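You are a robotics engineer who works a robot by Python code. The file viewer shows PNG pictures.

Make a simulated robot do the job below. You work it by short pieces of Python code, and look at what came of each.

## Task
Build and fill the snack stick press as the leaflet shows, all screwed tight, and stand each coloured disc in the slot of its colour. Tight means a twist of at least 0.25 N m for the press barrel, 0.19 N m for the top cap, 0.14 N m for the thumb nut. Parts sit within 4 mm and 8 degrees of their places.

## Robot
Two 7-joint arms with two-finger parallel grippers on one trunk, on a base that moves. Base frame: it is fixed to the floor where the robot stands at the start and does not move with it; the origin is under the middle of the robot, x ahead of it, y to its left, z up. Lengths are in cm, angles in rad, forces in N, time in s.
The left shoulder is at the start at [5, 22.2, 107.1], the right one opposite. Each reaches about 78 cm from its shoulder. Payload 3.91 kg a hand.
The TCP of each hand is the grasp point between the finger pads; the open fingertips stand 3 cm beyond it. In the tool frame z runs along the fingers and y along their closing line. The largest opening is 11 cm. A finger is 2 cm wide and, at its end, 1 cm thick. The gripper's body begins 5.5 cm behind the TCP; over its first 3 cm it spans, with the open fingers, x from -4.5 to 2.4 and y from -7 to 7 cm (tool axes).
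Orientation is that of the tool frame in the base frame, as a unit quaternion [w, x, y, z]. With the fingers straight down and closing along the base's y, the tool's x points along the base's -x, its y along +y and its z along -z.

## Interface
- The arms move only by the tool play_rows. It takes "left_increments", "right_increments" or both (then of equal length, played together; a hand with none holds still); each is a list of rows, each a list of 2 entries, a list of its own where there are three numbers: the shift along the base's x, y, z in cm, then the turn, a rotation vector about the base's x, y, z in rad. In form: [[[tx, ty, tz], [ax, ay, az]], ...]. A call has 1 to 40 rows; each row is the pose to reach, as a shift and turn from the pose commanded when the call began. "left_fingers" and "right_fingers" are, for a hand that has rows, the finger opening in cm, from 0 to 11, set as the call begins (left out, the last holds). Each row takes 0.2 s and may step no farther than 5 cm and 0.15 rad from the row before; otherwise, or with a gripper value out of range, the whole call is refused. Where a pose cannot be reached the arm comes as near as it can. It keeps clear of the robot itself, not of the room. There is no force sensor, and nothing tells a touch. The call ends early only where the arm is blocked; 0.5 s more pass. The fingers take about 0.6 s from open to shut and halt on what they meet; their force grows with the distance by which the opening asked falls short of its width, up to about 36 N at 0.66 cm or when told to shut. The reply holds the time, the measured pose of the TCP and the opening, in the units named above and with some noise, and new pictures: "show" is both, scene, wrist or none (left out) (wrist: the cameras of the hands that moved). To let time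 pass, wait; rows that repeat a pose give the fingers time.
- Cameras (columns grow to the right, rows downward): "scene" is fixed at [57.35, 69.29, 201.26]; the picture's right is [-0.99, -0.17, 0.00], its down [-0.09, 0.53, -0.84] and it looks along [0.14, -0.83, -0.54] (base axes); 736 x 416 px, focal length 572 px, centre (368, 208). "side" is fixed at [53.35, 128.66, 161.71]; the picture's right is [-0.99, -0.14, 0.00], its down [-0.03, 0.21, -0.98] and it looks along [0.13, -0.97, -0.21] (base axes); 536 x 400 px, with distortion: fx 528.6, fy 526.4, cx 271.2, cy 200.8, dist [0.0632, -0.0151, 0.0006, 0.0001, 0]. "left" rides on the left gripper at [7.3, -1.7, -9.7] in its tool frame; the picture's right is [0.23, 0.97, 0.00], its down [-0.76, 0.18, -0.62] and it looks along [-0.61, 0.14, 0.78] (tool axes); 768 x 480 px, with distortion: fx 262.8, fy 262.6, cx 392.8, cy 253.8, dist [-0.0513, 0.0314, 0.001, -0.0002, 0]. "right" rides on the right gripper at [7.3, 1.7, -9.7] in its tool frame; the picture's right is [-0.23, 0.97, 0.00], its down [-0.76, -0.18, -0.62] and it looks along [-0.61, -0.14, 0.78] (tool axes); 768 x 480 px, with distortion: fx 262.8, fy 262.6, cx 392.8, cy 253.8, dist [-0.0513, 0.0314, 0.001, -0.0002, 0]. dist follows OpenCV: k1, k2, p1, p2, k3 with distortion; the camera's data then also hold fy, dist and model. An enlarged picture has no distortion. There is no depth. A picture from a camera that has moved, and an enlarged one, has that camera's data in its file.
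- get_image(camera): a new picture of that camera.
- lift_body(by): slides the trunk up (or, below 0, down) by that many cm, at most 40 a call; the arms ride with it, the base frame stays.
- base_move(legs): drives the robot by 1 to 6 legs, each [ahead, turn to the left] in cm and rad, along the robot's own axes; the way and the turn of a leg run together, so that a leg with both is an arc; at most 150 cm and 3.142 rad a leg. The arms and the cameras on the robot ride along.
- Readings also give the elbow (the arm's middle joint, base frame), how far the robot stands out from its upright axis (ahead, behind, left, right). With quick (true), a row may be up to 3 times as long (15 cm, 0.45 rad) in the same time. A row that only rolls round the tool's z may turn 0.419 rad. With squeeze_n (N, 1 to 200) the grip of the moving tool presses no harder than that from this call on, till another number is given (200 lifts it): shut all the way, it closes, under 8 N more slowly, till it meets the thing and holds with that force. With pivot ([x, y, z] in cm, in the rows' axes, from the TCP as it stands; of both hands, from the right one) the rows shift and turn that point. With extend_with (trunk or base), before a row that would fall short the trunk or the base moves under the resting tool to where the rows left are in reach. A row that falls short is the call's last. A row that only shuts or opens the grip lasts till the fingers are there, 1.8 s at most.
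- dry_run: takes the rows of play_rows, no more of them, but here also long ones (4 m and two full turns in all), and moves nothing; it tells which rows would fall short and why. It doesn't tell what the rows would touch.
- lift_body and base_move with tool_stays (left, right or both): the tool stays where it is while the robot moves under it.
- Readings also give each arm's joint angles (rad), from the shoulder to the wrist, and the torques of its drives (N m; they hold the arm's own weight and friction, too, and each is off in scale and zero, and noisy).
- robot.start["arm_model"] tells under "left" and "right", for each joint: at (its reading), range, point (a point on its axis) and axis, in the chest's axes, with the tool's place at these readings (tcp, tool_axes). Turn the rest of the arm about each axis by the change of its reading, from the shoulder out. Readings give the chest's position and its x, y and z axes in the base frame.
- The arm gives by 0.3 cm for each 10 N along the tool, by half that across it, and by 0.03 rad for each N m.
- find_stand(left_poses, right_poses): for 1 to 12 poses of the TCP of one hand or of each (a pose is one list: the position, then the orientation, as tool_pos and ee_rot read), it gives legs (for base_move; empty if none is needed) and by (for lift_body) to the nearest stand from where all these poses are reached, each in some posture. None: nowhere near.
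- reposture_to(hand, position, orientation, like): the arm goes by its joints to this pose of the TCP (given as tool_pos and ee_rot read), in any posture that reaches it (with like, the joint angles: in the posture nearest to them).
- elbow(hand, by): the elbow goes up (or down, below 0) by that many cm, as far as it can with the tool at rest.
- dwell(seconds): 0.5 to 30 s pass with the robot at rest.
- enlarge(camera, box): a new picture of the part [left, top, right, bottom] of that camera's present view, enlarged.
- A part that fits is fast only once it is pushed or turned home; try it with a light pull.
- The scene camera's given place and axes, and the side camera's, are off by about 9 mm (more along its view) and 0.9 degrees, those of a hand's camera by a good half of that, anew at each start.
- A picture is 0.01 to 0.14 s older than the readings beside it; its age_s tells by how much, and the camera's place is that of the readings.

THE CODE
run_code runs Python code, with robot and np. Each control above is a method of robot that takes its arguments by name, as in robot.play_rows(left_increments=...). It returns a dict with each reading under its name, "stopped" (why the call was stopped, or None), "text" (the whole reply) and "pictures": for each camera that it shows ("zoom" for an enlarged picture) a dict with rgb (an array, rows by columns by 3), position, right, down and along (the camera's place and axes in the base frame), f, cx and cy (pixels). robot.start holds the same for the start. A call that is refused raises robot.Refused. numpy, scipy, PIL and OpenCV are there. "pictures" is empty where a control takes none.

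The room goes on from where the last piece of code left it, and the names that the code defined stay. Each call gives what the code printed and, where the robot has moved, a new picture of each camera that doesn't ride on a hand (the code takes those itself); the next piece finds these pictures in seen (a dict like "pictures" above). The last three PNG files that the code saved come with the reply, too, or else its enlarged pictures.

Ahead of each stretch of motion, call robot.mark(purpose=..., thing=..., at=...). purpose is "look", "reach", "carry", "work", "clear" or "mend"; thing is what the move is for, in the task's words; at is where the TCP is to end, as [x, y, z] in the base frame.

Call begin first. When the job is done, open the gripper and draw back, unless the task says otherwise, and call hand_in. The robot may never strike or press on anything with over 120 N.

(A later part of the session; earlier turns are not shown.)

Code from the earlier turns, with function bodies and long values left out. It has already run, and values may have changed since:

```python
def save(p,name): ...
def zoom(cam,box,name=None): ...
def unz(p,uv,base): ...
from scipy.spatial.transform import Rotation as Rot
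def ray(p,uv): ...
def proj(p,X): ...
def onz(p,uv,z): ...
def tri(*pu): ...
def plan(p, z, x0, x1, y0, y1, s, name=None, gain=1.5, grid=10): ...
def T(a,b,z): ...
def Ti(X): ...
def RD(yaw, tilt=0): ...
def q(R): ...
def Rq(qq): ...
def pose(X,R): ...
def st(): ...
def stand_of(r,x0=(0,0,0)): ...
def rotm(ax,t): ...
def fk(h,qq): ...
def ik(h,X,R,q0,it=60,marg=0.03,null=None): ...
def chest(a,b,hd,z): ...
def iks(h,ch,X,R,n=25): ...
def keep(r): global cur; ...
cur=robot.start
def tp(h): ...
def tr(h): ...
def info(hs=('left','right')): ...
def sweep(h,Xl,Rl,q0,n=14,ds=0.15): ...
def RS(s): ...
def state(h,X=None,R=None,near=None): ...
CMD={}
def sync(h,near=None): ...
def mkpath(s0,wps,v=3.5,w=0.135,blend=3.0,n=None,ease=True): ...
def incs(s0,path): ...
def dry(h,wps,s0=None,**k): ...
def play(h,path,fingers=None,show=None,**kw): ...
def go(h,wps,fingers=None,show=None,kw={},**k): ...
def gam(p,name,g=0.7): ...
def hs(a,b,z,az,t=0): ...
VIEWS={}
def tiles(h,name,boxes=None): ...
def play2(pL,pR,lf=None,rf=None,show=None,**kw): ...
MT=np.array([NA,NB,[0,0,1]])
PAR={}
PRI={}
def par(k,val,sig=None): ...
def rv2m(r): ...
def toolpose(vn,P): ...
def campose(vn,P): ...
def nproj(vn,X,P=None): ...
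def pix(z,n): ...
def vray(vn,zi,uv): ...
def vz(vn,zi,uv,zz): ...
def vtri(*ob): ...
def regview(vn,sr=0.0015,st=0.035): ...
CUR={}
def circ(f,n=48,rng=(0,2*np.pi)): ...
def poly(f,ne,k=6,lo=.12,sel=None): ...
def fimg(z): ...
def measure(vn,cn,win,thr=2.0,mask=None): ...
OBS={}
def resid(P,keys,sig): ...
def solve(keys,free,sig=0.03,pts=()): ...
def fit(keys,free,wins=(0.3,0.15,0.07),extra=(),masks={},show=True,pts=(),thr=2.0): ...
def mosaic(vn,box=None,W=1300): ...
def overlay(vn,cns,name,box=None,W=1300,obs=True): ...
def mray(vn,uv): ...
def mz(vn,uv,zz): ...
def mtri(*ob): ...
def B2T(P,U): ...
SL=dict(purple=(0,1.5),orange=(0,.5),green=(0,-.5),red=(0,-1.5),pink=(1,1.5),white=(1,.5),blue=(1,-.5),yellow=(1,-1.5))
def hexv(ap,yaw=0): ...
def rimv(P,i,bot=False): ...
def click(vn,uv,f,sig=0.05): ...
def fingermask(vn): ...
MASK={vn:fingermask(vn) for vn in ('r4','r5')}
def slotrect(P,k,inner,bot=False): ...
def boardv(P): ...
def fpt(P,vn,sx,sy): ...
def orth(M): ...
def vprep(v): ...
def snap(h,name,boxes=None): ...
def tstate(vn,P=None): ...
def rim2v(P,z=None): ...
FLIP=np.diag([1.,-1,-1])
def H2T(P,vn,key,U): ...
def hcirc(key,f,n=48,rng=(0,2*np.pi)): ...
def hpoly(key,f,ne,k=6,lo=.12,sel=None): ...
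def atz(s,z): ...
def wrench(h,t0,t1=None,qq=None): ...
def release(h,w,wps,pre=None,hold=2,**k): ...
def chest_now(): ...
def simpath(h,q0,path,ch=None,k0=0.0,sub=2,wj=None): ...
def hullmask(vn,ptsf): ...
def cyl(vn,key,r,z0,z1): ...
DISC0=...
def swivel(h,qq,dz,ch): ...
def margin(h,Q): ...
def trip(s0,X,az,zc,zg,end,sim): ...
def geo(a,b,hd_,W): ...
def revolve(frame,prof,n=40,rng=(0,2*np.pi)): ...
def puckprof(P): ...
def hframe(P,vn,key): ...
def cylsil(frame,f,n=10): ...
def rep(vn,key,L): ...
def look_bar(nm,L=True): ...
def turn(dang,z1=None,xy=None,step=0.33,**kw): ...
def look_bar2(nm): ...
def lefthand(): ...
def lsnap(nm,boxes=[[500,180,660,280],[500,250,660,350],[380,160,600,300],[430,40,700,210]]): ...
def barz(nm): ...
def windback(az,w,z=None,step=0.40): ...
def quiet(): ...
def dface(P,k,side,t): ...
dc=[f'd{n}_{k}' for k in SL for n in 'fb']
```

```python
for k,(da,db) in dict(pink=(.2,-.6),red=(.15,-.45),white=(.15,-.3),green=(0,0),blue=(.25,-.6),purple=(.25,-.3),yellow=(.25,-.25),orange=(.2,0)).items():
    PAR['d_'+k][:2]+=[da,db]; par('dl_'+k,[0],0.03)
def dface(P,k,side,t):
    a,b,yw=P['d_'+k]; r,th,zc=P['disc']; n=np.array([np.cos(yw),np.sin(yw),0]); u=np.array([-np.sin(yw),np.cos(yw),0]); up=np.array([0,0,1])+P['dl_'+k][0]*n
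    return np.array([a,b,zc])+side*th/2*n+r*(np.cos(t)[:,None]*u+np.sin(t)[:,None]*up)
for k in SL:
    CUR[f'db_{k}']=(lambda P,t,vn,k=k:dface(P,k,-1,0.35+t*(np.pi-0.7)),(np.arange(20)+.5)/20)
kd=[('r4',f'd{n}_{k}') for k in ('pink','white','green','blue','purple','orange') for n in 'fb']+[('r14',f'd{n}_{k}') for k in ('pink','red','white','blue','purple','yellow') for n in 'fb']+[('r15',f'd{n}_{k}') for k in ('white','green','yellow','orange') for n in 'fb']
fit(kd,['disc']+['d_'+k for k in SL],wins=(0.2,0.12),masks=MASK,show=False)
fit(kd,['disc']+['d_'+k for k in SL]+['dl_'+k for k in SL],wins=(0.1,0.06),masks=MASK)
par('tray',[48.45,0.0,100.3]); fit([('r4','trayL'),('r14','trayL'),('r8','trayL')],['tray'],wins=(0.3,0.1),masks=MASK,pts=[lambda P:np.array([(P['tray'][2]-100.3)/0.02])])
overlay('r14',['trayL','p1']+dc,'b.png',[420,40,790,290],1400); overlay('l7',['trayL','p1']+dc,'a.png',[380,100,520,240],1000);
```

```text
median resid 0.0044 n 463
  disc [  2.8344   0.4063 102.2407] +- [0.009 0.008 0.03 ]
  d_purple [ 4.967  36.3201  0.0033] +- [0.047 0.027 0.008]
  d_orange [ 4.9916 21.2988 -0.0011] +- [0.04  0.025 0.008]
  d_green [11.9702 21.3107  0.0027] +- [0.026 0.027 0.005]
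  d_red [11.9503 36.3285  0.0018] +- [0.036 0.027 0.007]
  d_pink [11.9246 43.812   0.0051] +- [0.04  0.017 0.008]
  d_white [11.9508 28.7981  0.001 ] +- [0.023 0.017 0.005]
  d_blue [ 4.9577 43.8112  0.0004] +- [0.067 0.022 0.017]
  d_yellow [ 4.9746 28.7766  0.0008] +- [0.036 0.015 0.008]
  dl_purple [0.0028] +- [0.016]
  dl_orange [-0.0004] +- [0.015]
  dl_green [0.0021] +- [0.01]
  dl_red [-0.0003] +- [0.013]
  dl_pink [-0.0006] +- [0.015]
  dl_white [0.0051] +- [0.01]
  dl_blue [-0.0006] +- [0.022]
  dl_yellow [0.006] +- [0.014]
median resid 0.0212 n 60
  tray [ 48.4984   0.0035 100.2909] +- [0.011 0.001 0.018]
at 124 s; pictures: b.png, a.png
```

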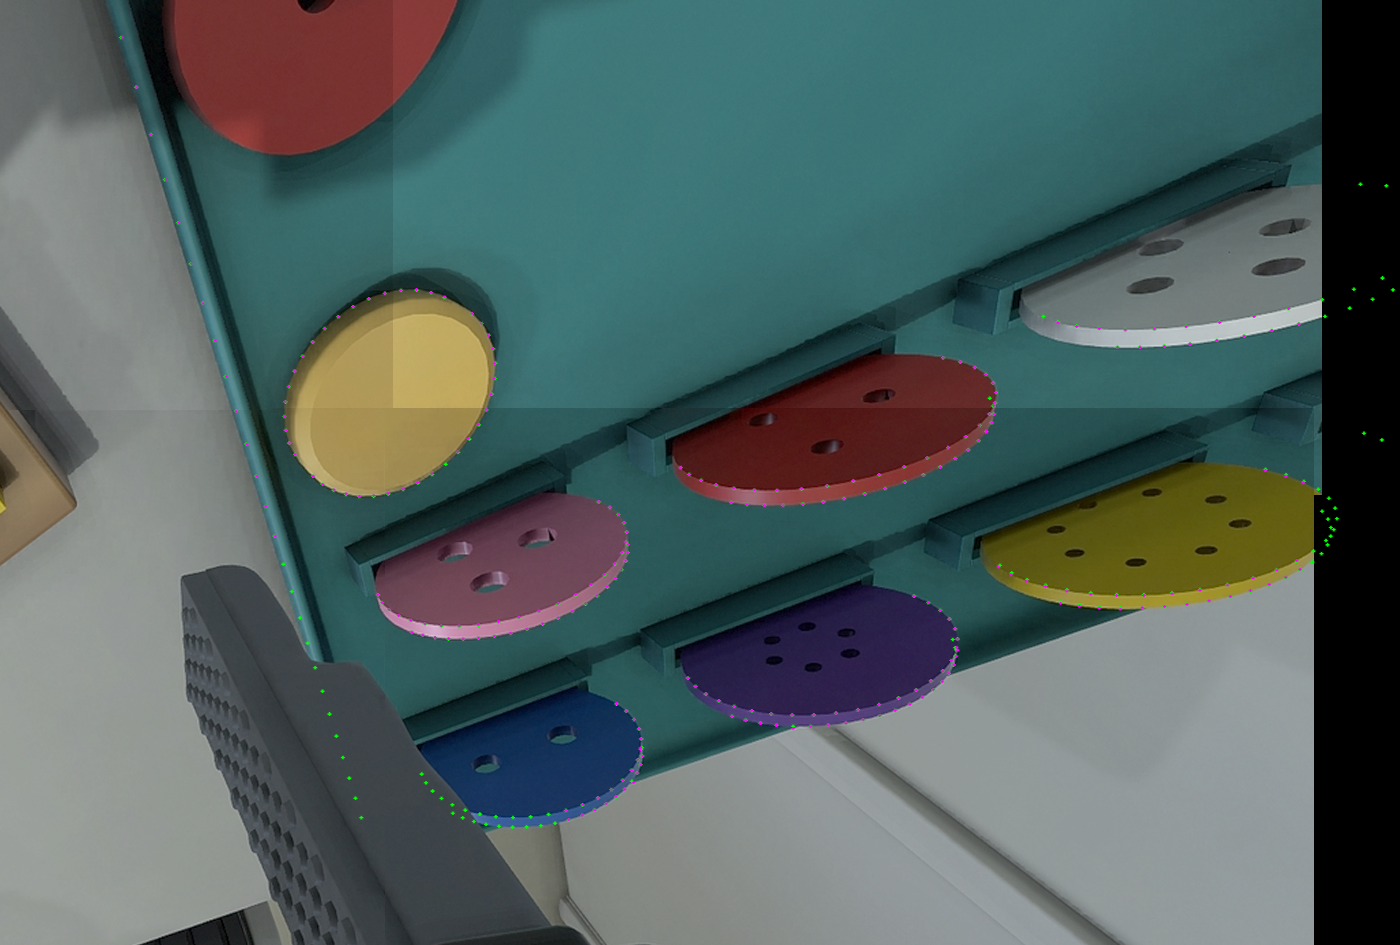

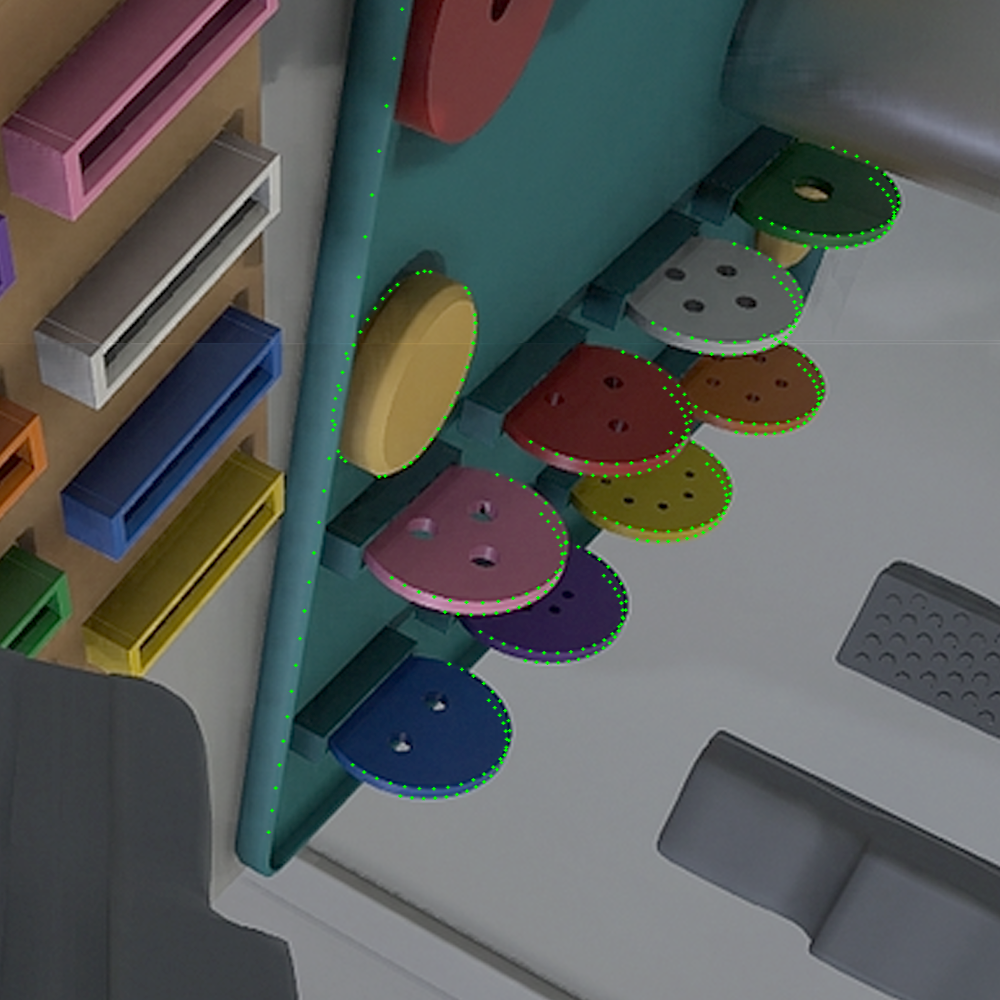

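```python
robot.mark(purpose='reach',thing='dough puck 1',at=[float(x) for x in T(*PAR['p1'],103.2)])
s=CMD['right'].copy(); s[3]+=0.03; s[2]=111.8
pk=np.r_[PAR['p1'],103.2,2.147,0,0]
release('right',7.0,[atz(s,117),[16.7,47,114,2.147,0,0],atz(pk,108.6)],pre=s,blend=4)
def look_puck(nm,k,boxes=[[290,120,510,258],[270,0,570,188],[60,100,340,275],[480,100,760,275]]):
    snap('right',nm,boxes); old=PAR[k].copy()
    fit([(nm,k)],[k],wins=(0.35,0.15,0.07),masks=MASK,show=False,thr=4); ts=tstate(nm); print(k,PAR[k],'was',old,'tool',ts,'n',len(OBS[(nm,k)])); return ts
ts=look_puck('r22','p1'); barz('l17')
overlay('r22',['p1','trayL','df_pink','red'],'a.png',[200,40,600,300],1100);
```

```text
right at [ 16.71   44.915 108.56    2.148   0.      0.   ] err [ 0.093 -0.027 -0.04   0.001  0.     0.   ] w 7.05 elb [ -0.323  21.649 126.91 ] q [ 1.808  0.817 -1.655  2.061 -1.386  1.574 -1.14 ]
p1 [16.668 44.977] was [16.617 44.942] tool [ 16.709  45.011 108.63    2.146   0.001   0.   ] n 40
l17 barrel top [111.565] 22
at 127 s; pictures: scene, side, a.png
```

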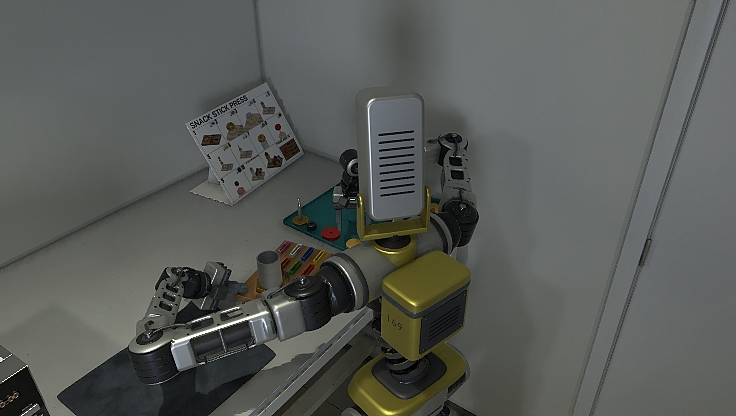

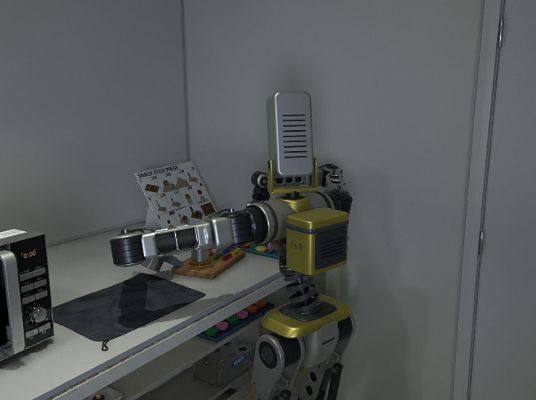

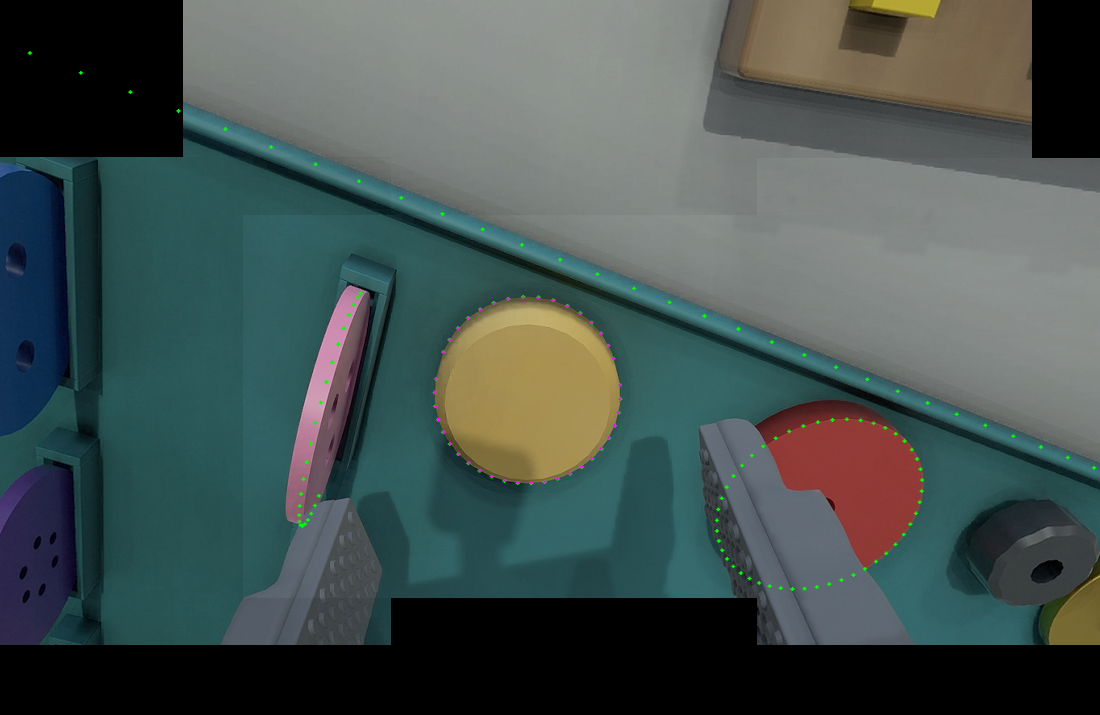

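```python
g=CMD['right'].copy(); g[0]-=0.03; g[1]-=0.02; g[2]=103.2
play('right',[atz(g,z) for z in (107.8,106.4,104.9,103.7,103.2)],fingers=5.7)
play('right',[g],fingers=0,squeeze_n=10)
par('hp',[0,0,2.27,0,0,0],[1,.3,.5,.05,.05,.001])
CUR['hp']=revolve(lambda P,vn:hframe(P,vn,'hp'),puckprof,48); CUR['hpt']=hcirc('hp',lambda P:(0,P['puck'][0]-P['puck'][2]),40)
def in_hand_puck(nm,show=True):
    fit([(nm,'hp'),(nm,'hpt')],['hp'],wins=(0.2,0.1,0.05),masks=MASK,show=show)
snap('right','r23',[[300,160,490,280]]); in_hand_puck('r23'); overlay('r23',['hp','hpt'],'a.png',[300,160,490,280],900);
```

```text
right at [ 16.607  45.075 103.23    2.148   0.002   0.001] err [0.02  0.153 0.03  0.001 0.002 0.001] w 5.76 elb [  0.124  21.896 124.65 ] q [ 1.698  0.82  -1.716  2.08  -1.522  1.482 -1.126]
right at [ 16.629  44.986 103.32    2.146  -0.001   0.002] err [ 0.042  0.064  0.12  -0.001 -0.001  0.002] w 4.77 elb [ -0.233  21.918 125.05 ] q [ 1.717  0.815 -1.738  2.079 -1.51   1.468 -1.126]
median resid 0.004 n 64
  hp [-0.1072 -0.0102  2.3947  0.0047 -0.0012 -0.    ] +- [0.033 0.017 0.065 0.015 0.013 0.001]
at 130 s; pictures: scene, side, a.png
```

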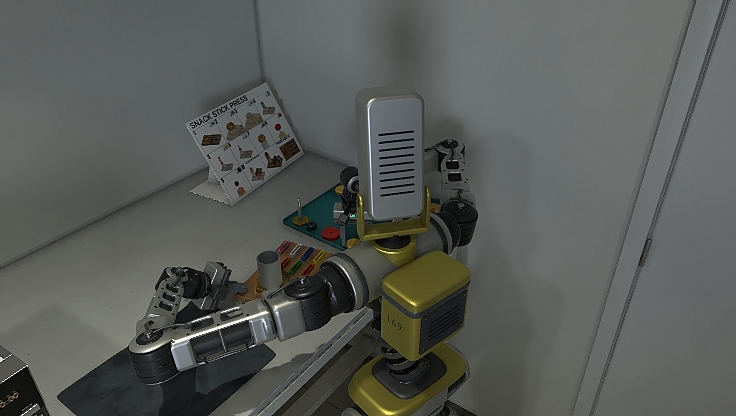

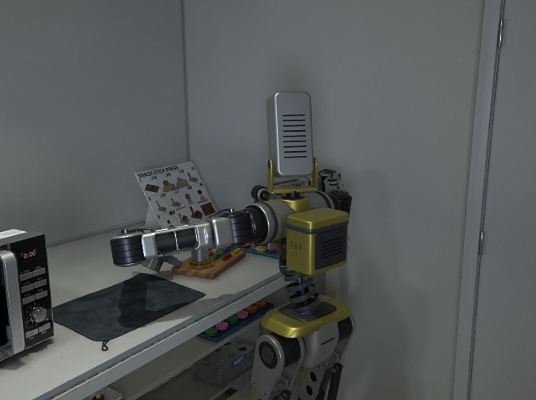

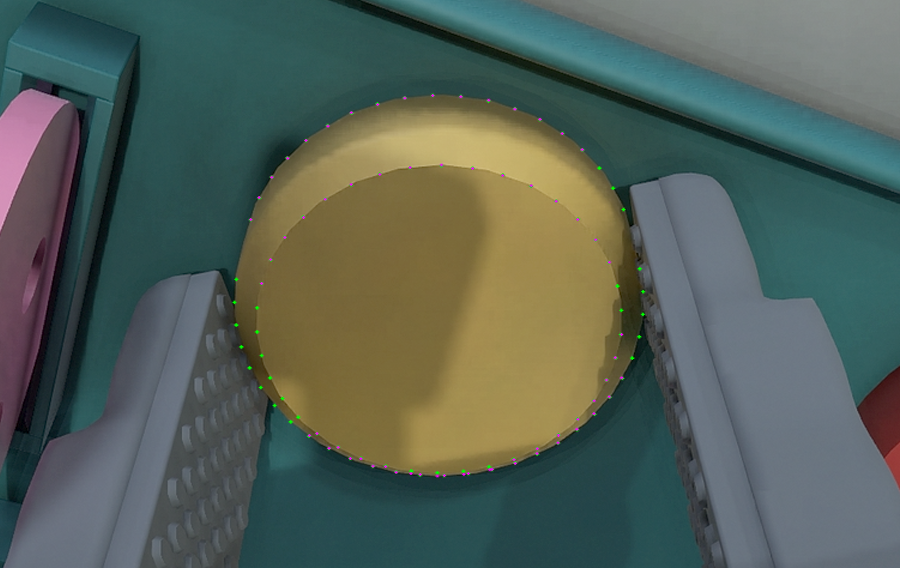

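```python
PAR['B0'][2]=111.57; CUR['B0in']=circ(lambda P:np.r_[P['B0'],P['barin']],64)
def over(key,s,xy=None):
    # shift the state s so that the held part's axis point lies over xy
    xy=PAR['B0'][:2] if xy is None else xy; Rt=MT@RS(s).as_matrix(); s=np.array(s,float); s[:2]=xy-(Rt@PAR[key][:3])[:2]; return s
def look_drop(nm):
    snap('right',nm,[[300,140,490,260],[300,200,490,320],[200,20,600,270]]); PRI['v_'+nm]=(np.zeros(6),np.array([.002]*3+[.15]*3)); in_hand_puck(nm,False)
    mk={nm:hullmask(nm,cyl(nm,'hp',2.5,-0.1,-1.35))}
    fit([(nm,'B0'),(nm,'B0in')],['v_'+nm],wins=(0.15,0.1,0.05),masks=mk)
    o,Rr=hframe(PAR,nm,'hp'); off=o-Rr[:,2]*PAR['puck'][1]-PAR['B0']; print('hp',PAR['hp'],'off',off,'axis',Rr[:,2],'tool',tstate(nm)); return off
robot.mark(purpose='carry',thing='dough puck 1',at=[float(x) for x in T(21.4,74.35,114.7)])
s=CMD['right'].copy(); e=over('hp',[0,0,116.2,2.5,0,0])-[.07,.04,0,0,0,0]
go('right',[atz(s,110),e+[-1,-9,1.3,-0.1,0,0],e+[0,0,0.8,0,0,0],e],blend=3)
off=look_drop('r24'); overlay('r24',['hp','hpt','B0','B0in','R0'],'a.png',[280,100,510,320],1000);
```

```text
right at [ 21.313  74.502 116.31    2.501  -0.004   0.002] err [ 0.063  0.119  0.11   0.001 -0.004  0.002] w 4.77 elb [ 12.057  47.415 132.54 ] q [ 1.925 -0.187 -1.515  1.309 -1.227  1.646 -1.211]
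median resid 0.004 n 53
  v_r24 [-0.0001  0.0001 -0.     -0.0702 -0.0886  0.0541] +- [0.002 0.002 0.002 0.022 0.03  0.099]
hp [-0.108 -0.009  2.393  0.007 -0.001 -0.   ] off [-0.013  0.004  0.772] axis [0.007 0.002 1.   ] tool [ 21.322  74.423 116.199   2.5    -0.002   0.003]
at 133 s; pictures: scene, side, a.png
```

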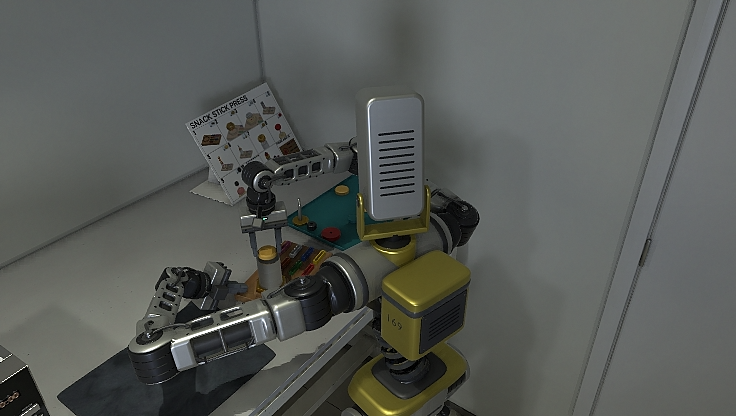

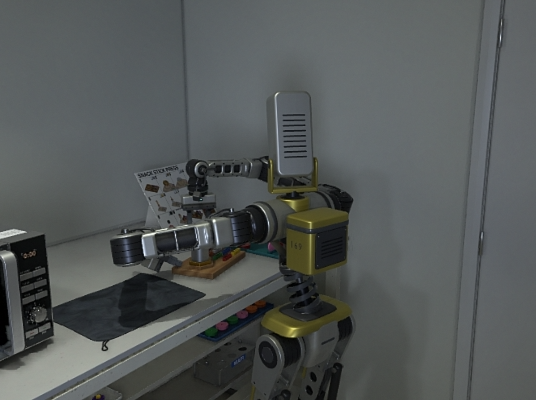

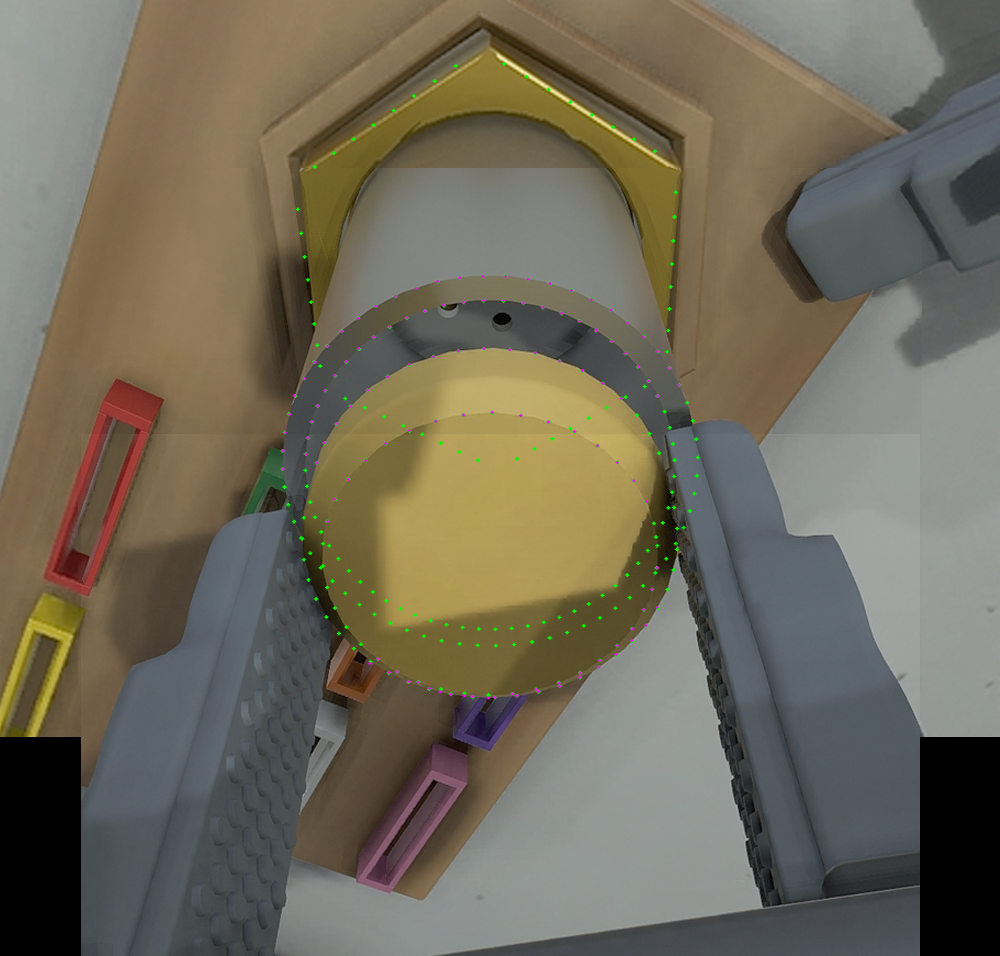

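```python
def drop(off,nm,depth,w=6.4):
    s=CMD['right'].copy(); s[:2]-=off[:2]; z1=s[2]-off[2]-depth
    play('right',[atz(s,s[2]+(z1-s[2])*u) for u in (0.45,0.8,1)])
    play('right',[CMD['right']],fingers=w)
    snap('right',nm,[[310,190,480,296]]); overlay(nm,[],'a.png',[310,190,480,296],900)
drop(off,'r25',0.72)
```

```text
right at [ 21.291  74.39  114.83    2.501   0.      0.002] err [0.028 0.012 0.122 0.001 0.    0.002] w 4.77 elb [ 11.833  46.968 131.48 ] q [ 1.899 -0.18  -1.536  1.337 -1.246  1.616 -1.201]
right at [ 21.313  74.457 114.86    2.501   0.      0.004] err [0.05  0.079 0.152 0.001 0.    0.004] w 6.35 elb [ 11.779  47.388 131.55 ] q [ 1.901 -0.183 -1.536  1.335 -1.246  1.616 -1.201]
at 135 s; pictures: scene, side, a.png
```

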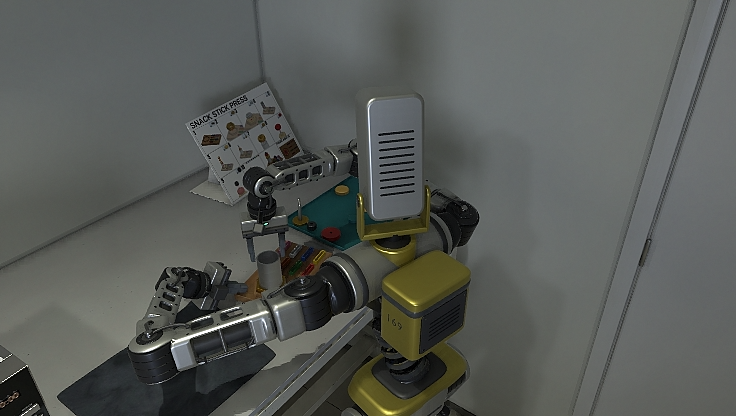

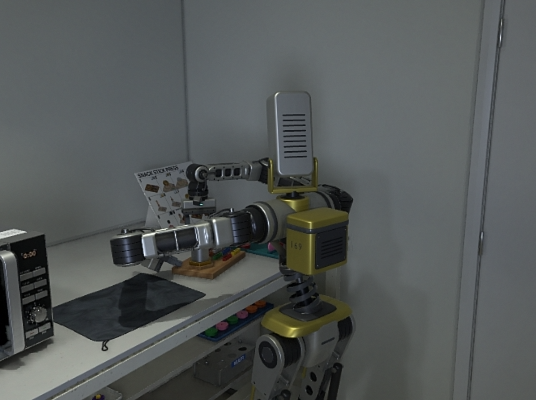

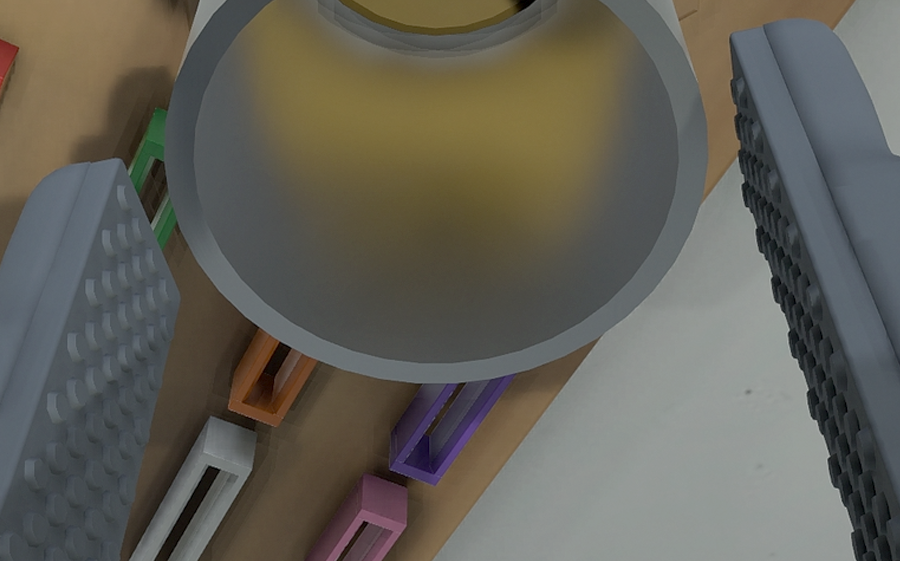

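```python
par('pin',[21.4,74.35,103.55],[.1,.1,1]); CUR['pint']=circ(lambda P:np.r_[P['pin'],P['puck'][0]-P['puck'][2]],72)
def check_in(nm,zexp):
    VIEWS[nm]['z'].append(zoom('right',[325,155,455,236])); PRI['v_'+nm]=(np.zeros(6),np.array([.002]*3+[.15]*3))
    fit([(nm,'B0'),(nm,'B0in')],['v_'+nm],wins=(0.2,0.1,0.05),masks=MASK,show=False)
    par('pin',[21.4,74.35,zexp],[.1,.1,1]); overlay(nm,['pint','B0in'],'a.png',[325,155,455,260],900,obs=False)
check_in('r25',103.55)
```

```text
at 135 s; pictures: a.png
```

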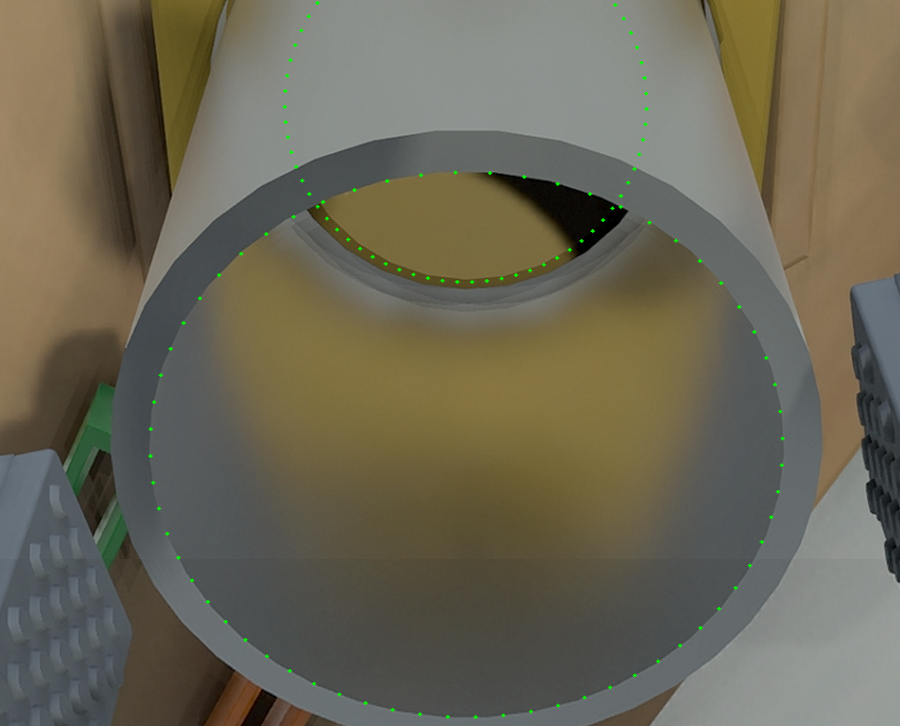

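```python
def fetch_puck(k,az,nm,i,tilt=(0,0),zc=112,azd=None,tiltd=None,via=None):
    g=np.r_[PAR[k],0,az,tilt]; Rt=MT@RS(g).as_matrix(); g[:3]=np.r_[PAR[k],PAR['floor'][0]+PAR['puck'][1]-0.72]-3*Rt[:,2]; g[:2]-=0.04; g[2]-=0.03
    robot.mark(purpose='reach',thing=f'dough puck {i}',at=[float(x) for x in T(*g[:3])])
    s=CMD['right'].copy(); path=mkpath(s,[atz(s,s[2]+2.0)]+(via or [])+[atz(g,zc),atz(g,g[2]+1.2)],blend=4,ease=False); path=list(path)+[atz(g,g[2]+0.3),g]
    Q=simpath('right',cur['right_joint angles'],[s]+path); d=robot.dry_run(right_increments=incs(s,path))['text']; print(d,'min elbow b',Q[:,8].min(),margin('right',Q))
    assert 'every row' in d and Q[:,8].min()>13
    play('right',path); return g
def grip_puck(nm):
    play('right',[CMD['right']],fingers=0,squeeze_n=10); s=CMD['right']
    Rt=MT@RS(s).as_matrix(); rv=Rot.from_matrix((Rt@FLIP).T@rotm(np.array([0,0,1.]),s[3])).as_rotvec(); c=np.array([0,0,3.])+Rt.T@np.array([0,0,0.7])
    par('hp',np.r_[c,rv],[1,.3,.5,.05,.05,.001]); snap('right',nm,[[300,160,490,280]]); in_hand_puck(nm)
def carry_puck(i,nm,azd,tiltd=(0,0),zc=112):
    s=CMD['right'].copy(); e=over('hp',[0,0,116.2,azd,*tiltd]); Rt=MT@RS(e).as_matrix(); e[2]=PAR['B0'][2]+0.75+PAR['puck'][1]-(Rt@PAR['hp'][:3])[2]; e[:2]-=[.07,.04]
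    robot.mark(purpose='carry',thing=f'dough puck {i}',at=[float(x) for x in T(*e[:3])-[0,0,1.5]])
    path=mkpath(s,[atz(s,zc),e+[-0.5,-9,1.3,-0.1,0,0],e+[0,0,0.8,0,0,0],e],blend=3.5)
    Q=simpath('right',cur['right_joint angles'],[s]+list(path)); d=robot.dry_run(right_increments=incs(s,path))['text']; print(d,'min elbow b',Q[:,8].min(),margin('right',Q))
    assert 'every row' in d and Q[:,8].min()>13
    play('right',path); off=look_drop(nm); overlay(nm,['hp','hpt','B0','B0in'],'b.png',[300,140,490,300],700); return off
fetch_puck('p2',1.6,'r26',2,zc=110); grip_puck('r26'); overlay('r26',['hp','hpt'],'a.png',[300,160,490,280],700)
if abs(cur['right_gripper_width']-4.8)<0.15: off=carry_puck(2,'r27',2.3,zc=109)
```

```text
every row is in reach min elbow b 20.50102919403745 [1.041 0.221 0.797 0.82  1.389 0.361 1.661]
right at [ 26.556  26.27  103.12    1.603  -0.003  -0.001] err [ 0.055  0.196 -0.065  0.003 -0.003 -0.001] w 6.35 elb [ -1.681  20.342 124.34 ] q [ 1.71   0.88  -1.782  1.393 -1.466  1.487 -1.335]
right at [ 26.524  26.31  103.17    1.605   0.002   0.003] err [ 0.024  0.236 -0.015  0.005  0.002  0.003] w 4.81 elb [ -1.596  20.374 124.23 ] q [ 1.71   0.883 -1.78   1.395 -1.463  1.489 -1.337]
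median resid 0.004 n 67
  hp [-0.189  -0.0115  2.2985  0.002   0.0019 -0.    ] +- [0.033 0.016 0.063 0.014 0.013 0.001]
every row is in reach min elbow b 20.479869263078648 [1.001 0.215 0.786 0.791 1.398 0.365 1.665]
right at [ 21.282  74.475 116.23    2.303  -0.001   0.004] err [ 0.069  0.016  0.149  0.003 -0.001  0.004] w 4.78 elb [ 11.556  47.276 132.62 ] q [ 1.943 -0.185 -1.529  1.312 -1.206  1.63  -1.019]
median resid 0.0029 n 51
  v_r27 [-0.     -0.      0.      0.0492 -0.0296  0.0411] +- [0.002 0.002 0.002 0.019 0.034 0.103]
hp [-0.189 -0.004  2.345  0.001  0.001 -0.   ] off [ 0.006 -0.026  0.759] axis [ 0.002 -0.005  1.   ] tool [ 21.29   74.443 116.137   2.303  -0.002   0.007]
at 144 s; pictures: scene, side, a.png, b.png
```

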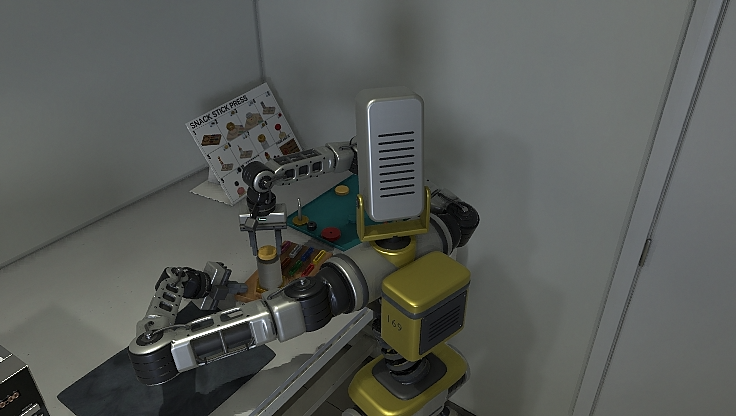

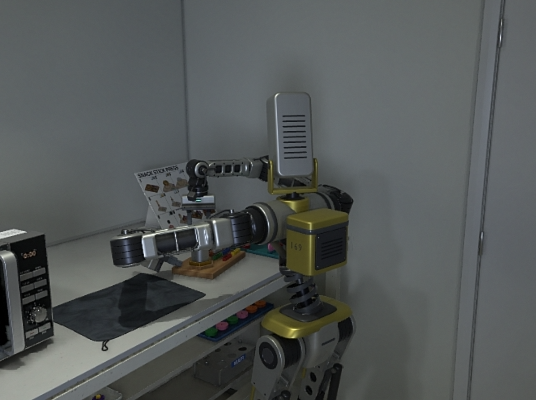

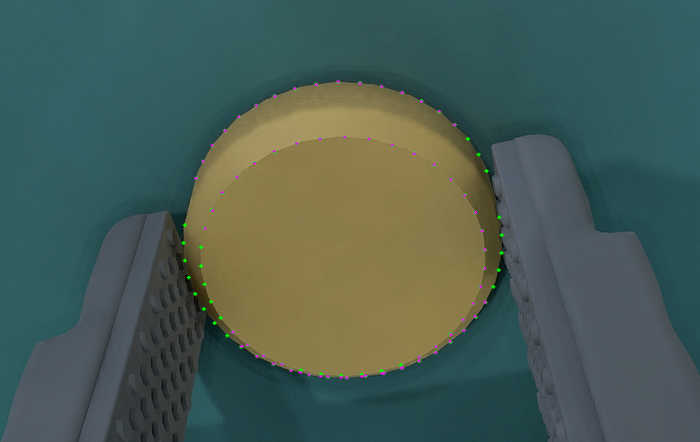

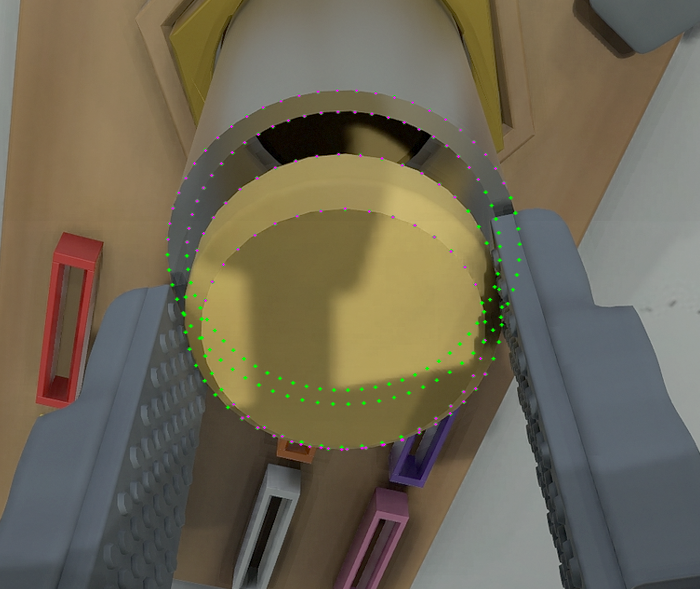

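```python
drop(off,'r28',0.7); check_in('r28',105.02)
s=CMD['right'].copy(); g=np.r_[PAR['p4'],103.2,1.57,0,0]
for via in ([],[[22,30,114,1.8,0,0]]):
    path=mkpath(s,[atz(s,s[2]+2.0)]+via+[atz(g,110.5),g],blend=4); Q=simpath('right',cur['right_joint angles'],[s]+list(path)); print(Q[::3],margin('right',Q),robot.dry_run(right_increments=incs(s,path))['text'])
```

```text
right at [ 21.184  74.537 114.61    2.303  -0.      0.008] err [-0.023  0.053 -0.013  0.003 -0.     0.008] w 4.78 elb [ 11.735  47.03  131.77 ] q [ 1.92  -0.183 -1.548  1.335 -1.225  1.602 -1.005]
right at [ 21.345  74.551 114.74    2.303  -0.007   0.003] err [ 0.138  0.067  0.117  0.003 -0.007  0.003] w 6.39 elb [ 11.551  47.352 131.94 ] q [ 1.918 -0.188 -1.55   1.321 -1.22   1.613 -1.014]
[[  1.922  -0.185  -1.55    1.334  -1.224   1.608  -1.003  11.633  47.315 131.886   0.   ]
 [  1.943   0.062  -1.536   1.593  -1.197   1.618  -0.9    10.594  40.089 132.825   0.   ]
 [  1.934   0.398  -1.559   1.88   -1.204   1.614  -0.836   6.967  30.825 131.972   0.   ]
 [  1.929   0.739  -1.587   2.054  -1.23    1.647  -0.883   0.569  23.217 130.075   0.   ]
 [  1.926   1.066  -1.618   2.108  -1.286   1.709  -1.033  -7.446  18.411 127.422   0.   ]
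 [  1.92    1.329  -1.645   2.036  -1.375   1.77   -1.25  -14.648  16.678 124.855   0.   ]
 [  1.911   1.487  -1.663   1.845  -1.475   1.801  -1.487 -19.064  16.619 123.207   0.   ]
 [  1.805   1.55   -1.761   1.755  -1.558   1.614  -1.596 -20.735  16.785 122.123   0.   ]] [1.02  0.217 0.786 0.405 1.297 0.206 1.405] every row is in reach
[[  1.922  -0.185  -1.55    1.334  -1.224   1.608  -1.003  11.633  47.315 131.886   0.   ]
 [  1.938   0.048  -1.542   1.52   -1.205   1.633  -0.96   10.738  40.484 132.686   0.   ]
 [  1.924   0.354  -1.572   1.708  -1.225   1.645  -0.969   7.722  31.916 131.804   0.   ]
 [  1.914   0.631  -1.606   1.777  -1.264   1.678  -1.065   3.007  25.331 130.326   0.   ]
 [  1.906   0.852  -1.64    1.726  -1.323   1.718  -1.225  -1.867  21.196 128.714   0.   ]
 [  1.906   1.062  -1.67    1.677  -1.387   1.746  -1.371  -7.222  18.412 127.044   0.   ]
 [  1.92    1.34   -1.688   1.748  -1.452   1.777  -1.469 -14.923  16.644 124.668   0.   ]
 [  1.87    1.541  -1.741   1.746  -1.54    1.697  -1.596 -20.521  16.758 122.405   0.   ]] [1.021 0.217 0.765 0.737 1.297 0.22  1.405] every row is in reach
at 146 s; pictures: scene, side, a.png
```

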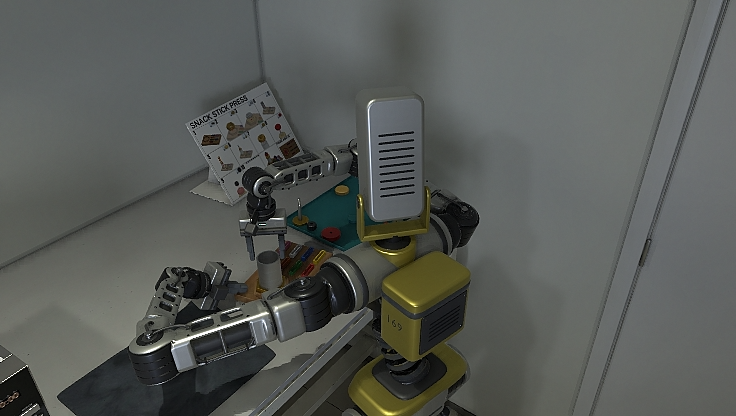

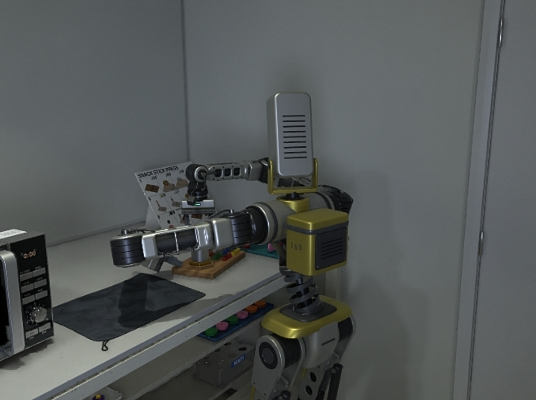

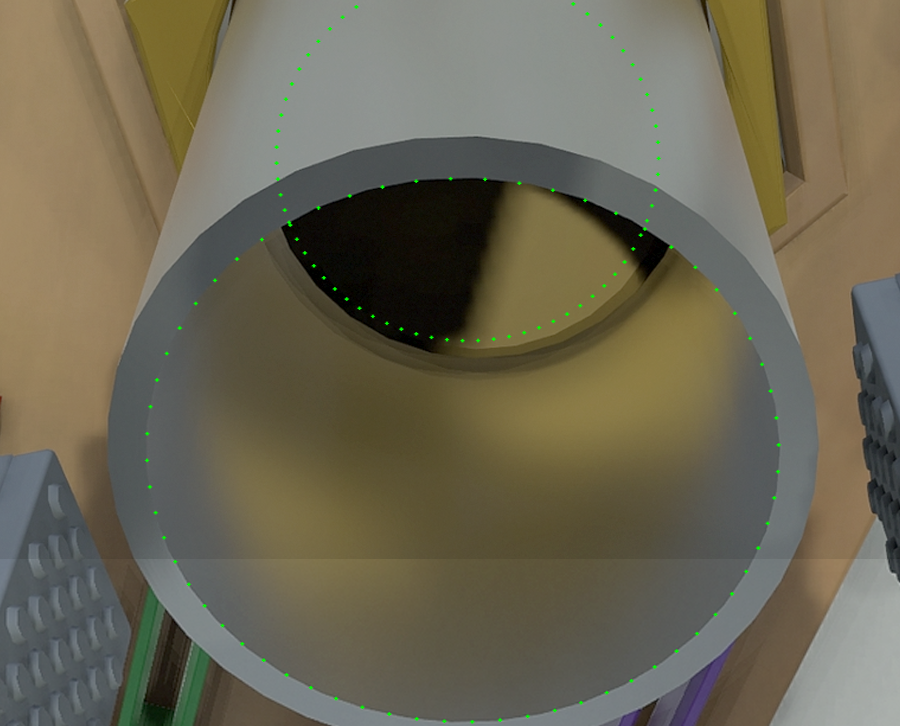

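```python
fetch_puck('p4',1.57,'r29',3,zc=111); info(['right']); grip_puck('r29'); overlay('r29',['hp','hpt'],'a.png',[300,160,490,280],700)
if abs(cur['right_gripper_width']-4.8)<0.15: off=carry_puck(3,'r30',1.9,zc=112)
```

```text
every row is in reach min elbow b 16.561240652028946 [1.018 0.217 0.786 0.408 1.296 0.193 1.404]
right at [  7.886  14.085 103.22    1.573  -0.002   0.004] err [-0.04   0.095  0.035  0.003 -0.002  0.004] w 6.39 elb [-20.286  16.691 122.27 ] q [ 1.679  1.548 -1.679  1.754 -1.564  1.574 -1.597]
t 150.5 robot [-15.752  69.43 ] -13.3 chest z 122.12 out [48.4, 29.3, 56.9, 57.2]
right [  7.886  14.085 103.22 ] w 6.39 q [ 1.679  1.548 -1.679  1.754 -1.564  1.574 -1.597] elb [-20.286  16.691 122.27 ] tq [ 5.51 -0.51  6.45  0.57  0.03 -0.13  0.05]
right at [  7.975  14.107 103.22    1.574   0.002   0.008] err [0.05  0.117 0.035 0.004 0.002 0.008] w 4.83 elb [-20.895  16.744 122.01 ] q [ 1.677  1.55  -1.676  1.756 -1.564  1.573 -1.599]
median resid 0.0043 n 59
  hp [-0.1061 -0.0126  2.3584  0.0025  0.0027 -0.    ] +- [0.034 0.018 0.065 0.017 0.014 0.001]
every row is in reach min elbow b 16.60093369737799 [1.046 0.216 0.889 0.451 1.293 0.16  1.402]
right at [ 21.465  74.533 116.19    1.905  -0.      0.004] err [ 0.158  0.119  0.049  0.005 -0.     0.004] w 4.83 elb [ 11.668  47.343 131.9  ] q [ 1.908 -0.19  -1.494  1.306 -1.251  1.665 -0.613]
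median resid 0.0029 n 53
  v_r30 [-0.      0.      0.      0.0091 -0.047   0.0259] +- [0.002 0.002 0.002 0.015 0.035 0.099]
hp [-0.105 -0.01   2.352  0.004  0.002 -0.   ] off [0.055 0.004 0.767] axis [0.002 0.001 1.   ] tool [ 21.433  74.454 116.151   1.904   0.      0.002]
at 157 s; pictures: scene, side, a.png, b.png
```

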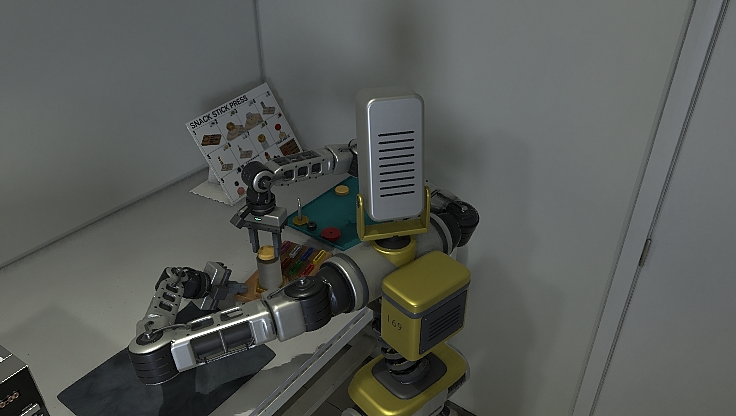

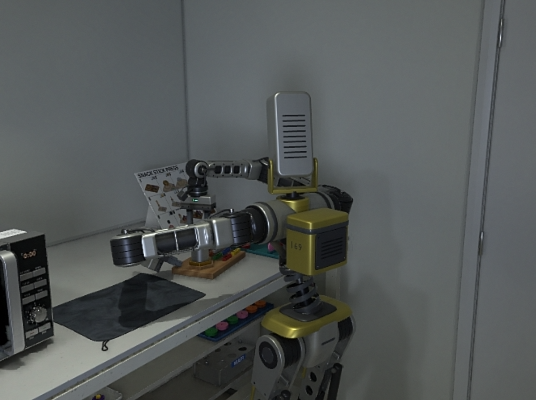

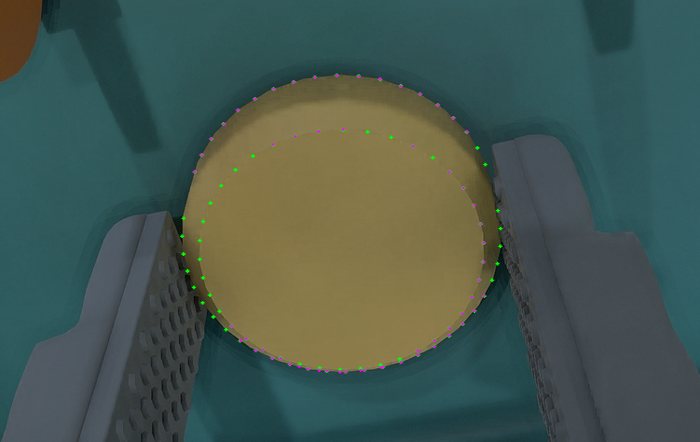

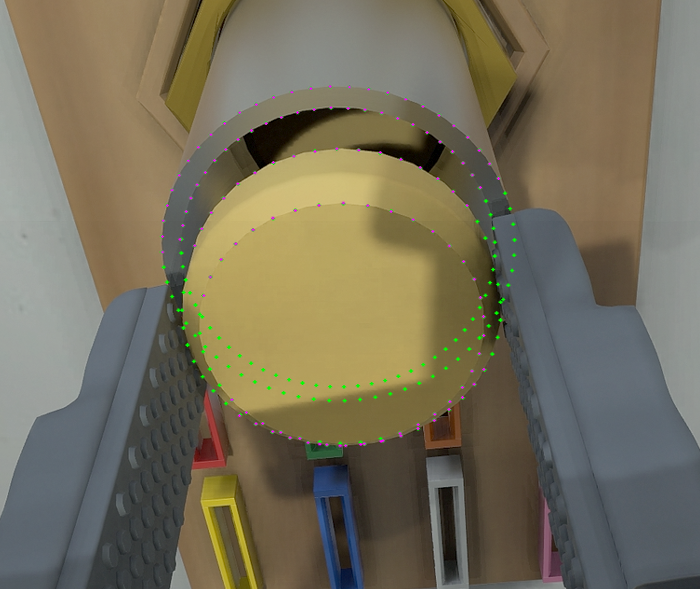

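```python
drop(off,'r31',0.7); check_in('r31',106.48)
```

```text
right at [ 21.416  74.475 114.68    1.905   0.      0.006] err [0.163 0.065 0.005 0.005 0.    0.006] w 4.83 elb [ 12.142  47.021 131.29 ] q [ 1.883 -0.183 -1.513  1.333 -1.271  1.637 -0.6  ]
right at [ 21.434  74.529 114.71    1.905   0.      0.006] err [0.181 0.118 0.035 0.005 0.    0.006] w 6.42 elb [ 11.999  47.486 130.99 ] q [ 1.885 -0.185 -1.513  1.33  -1.271  1.639 -0.6  ]
at 158 s; pictures: scene, side, a.png
```

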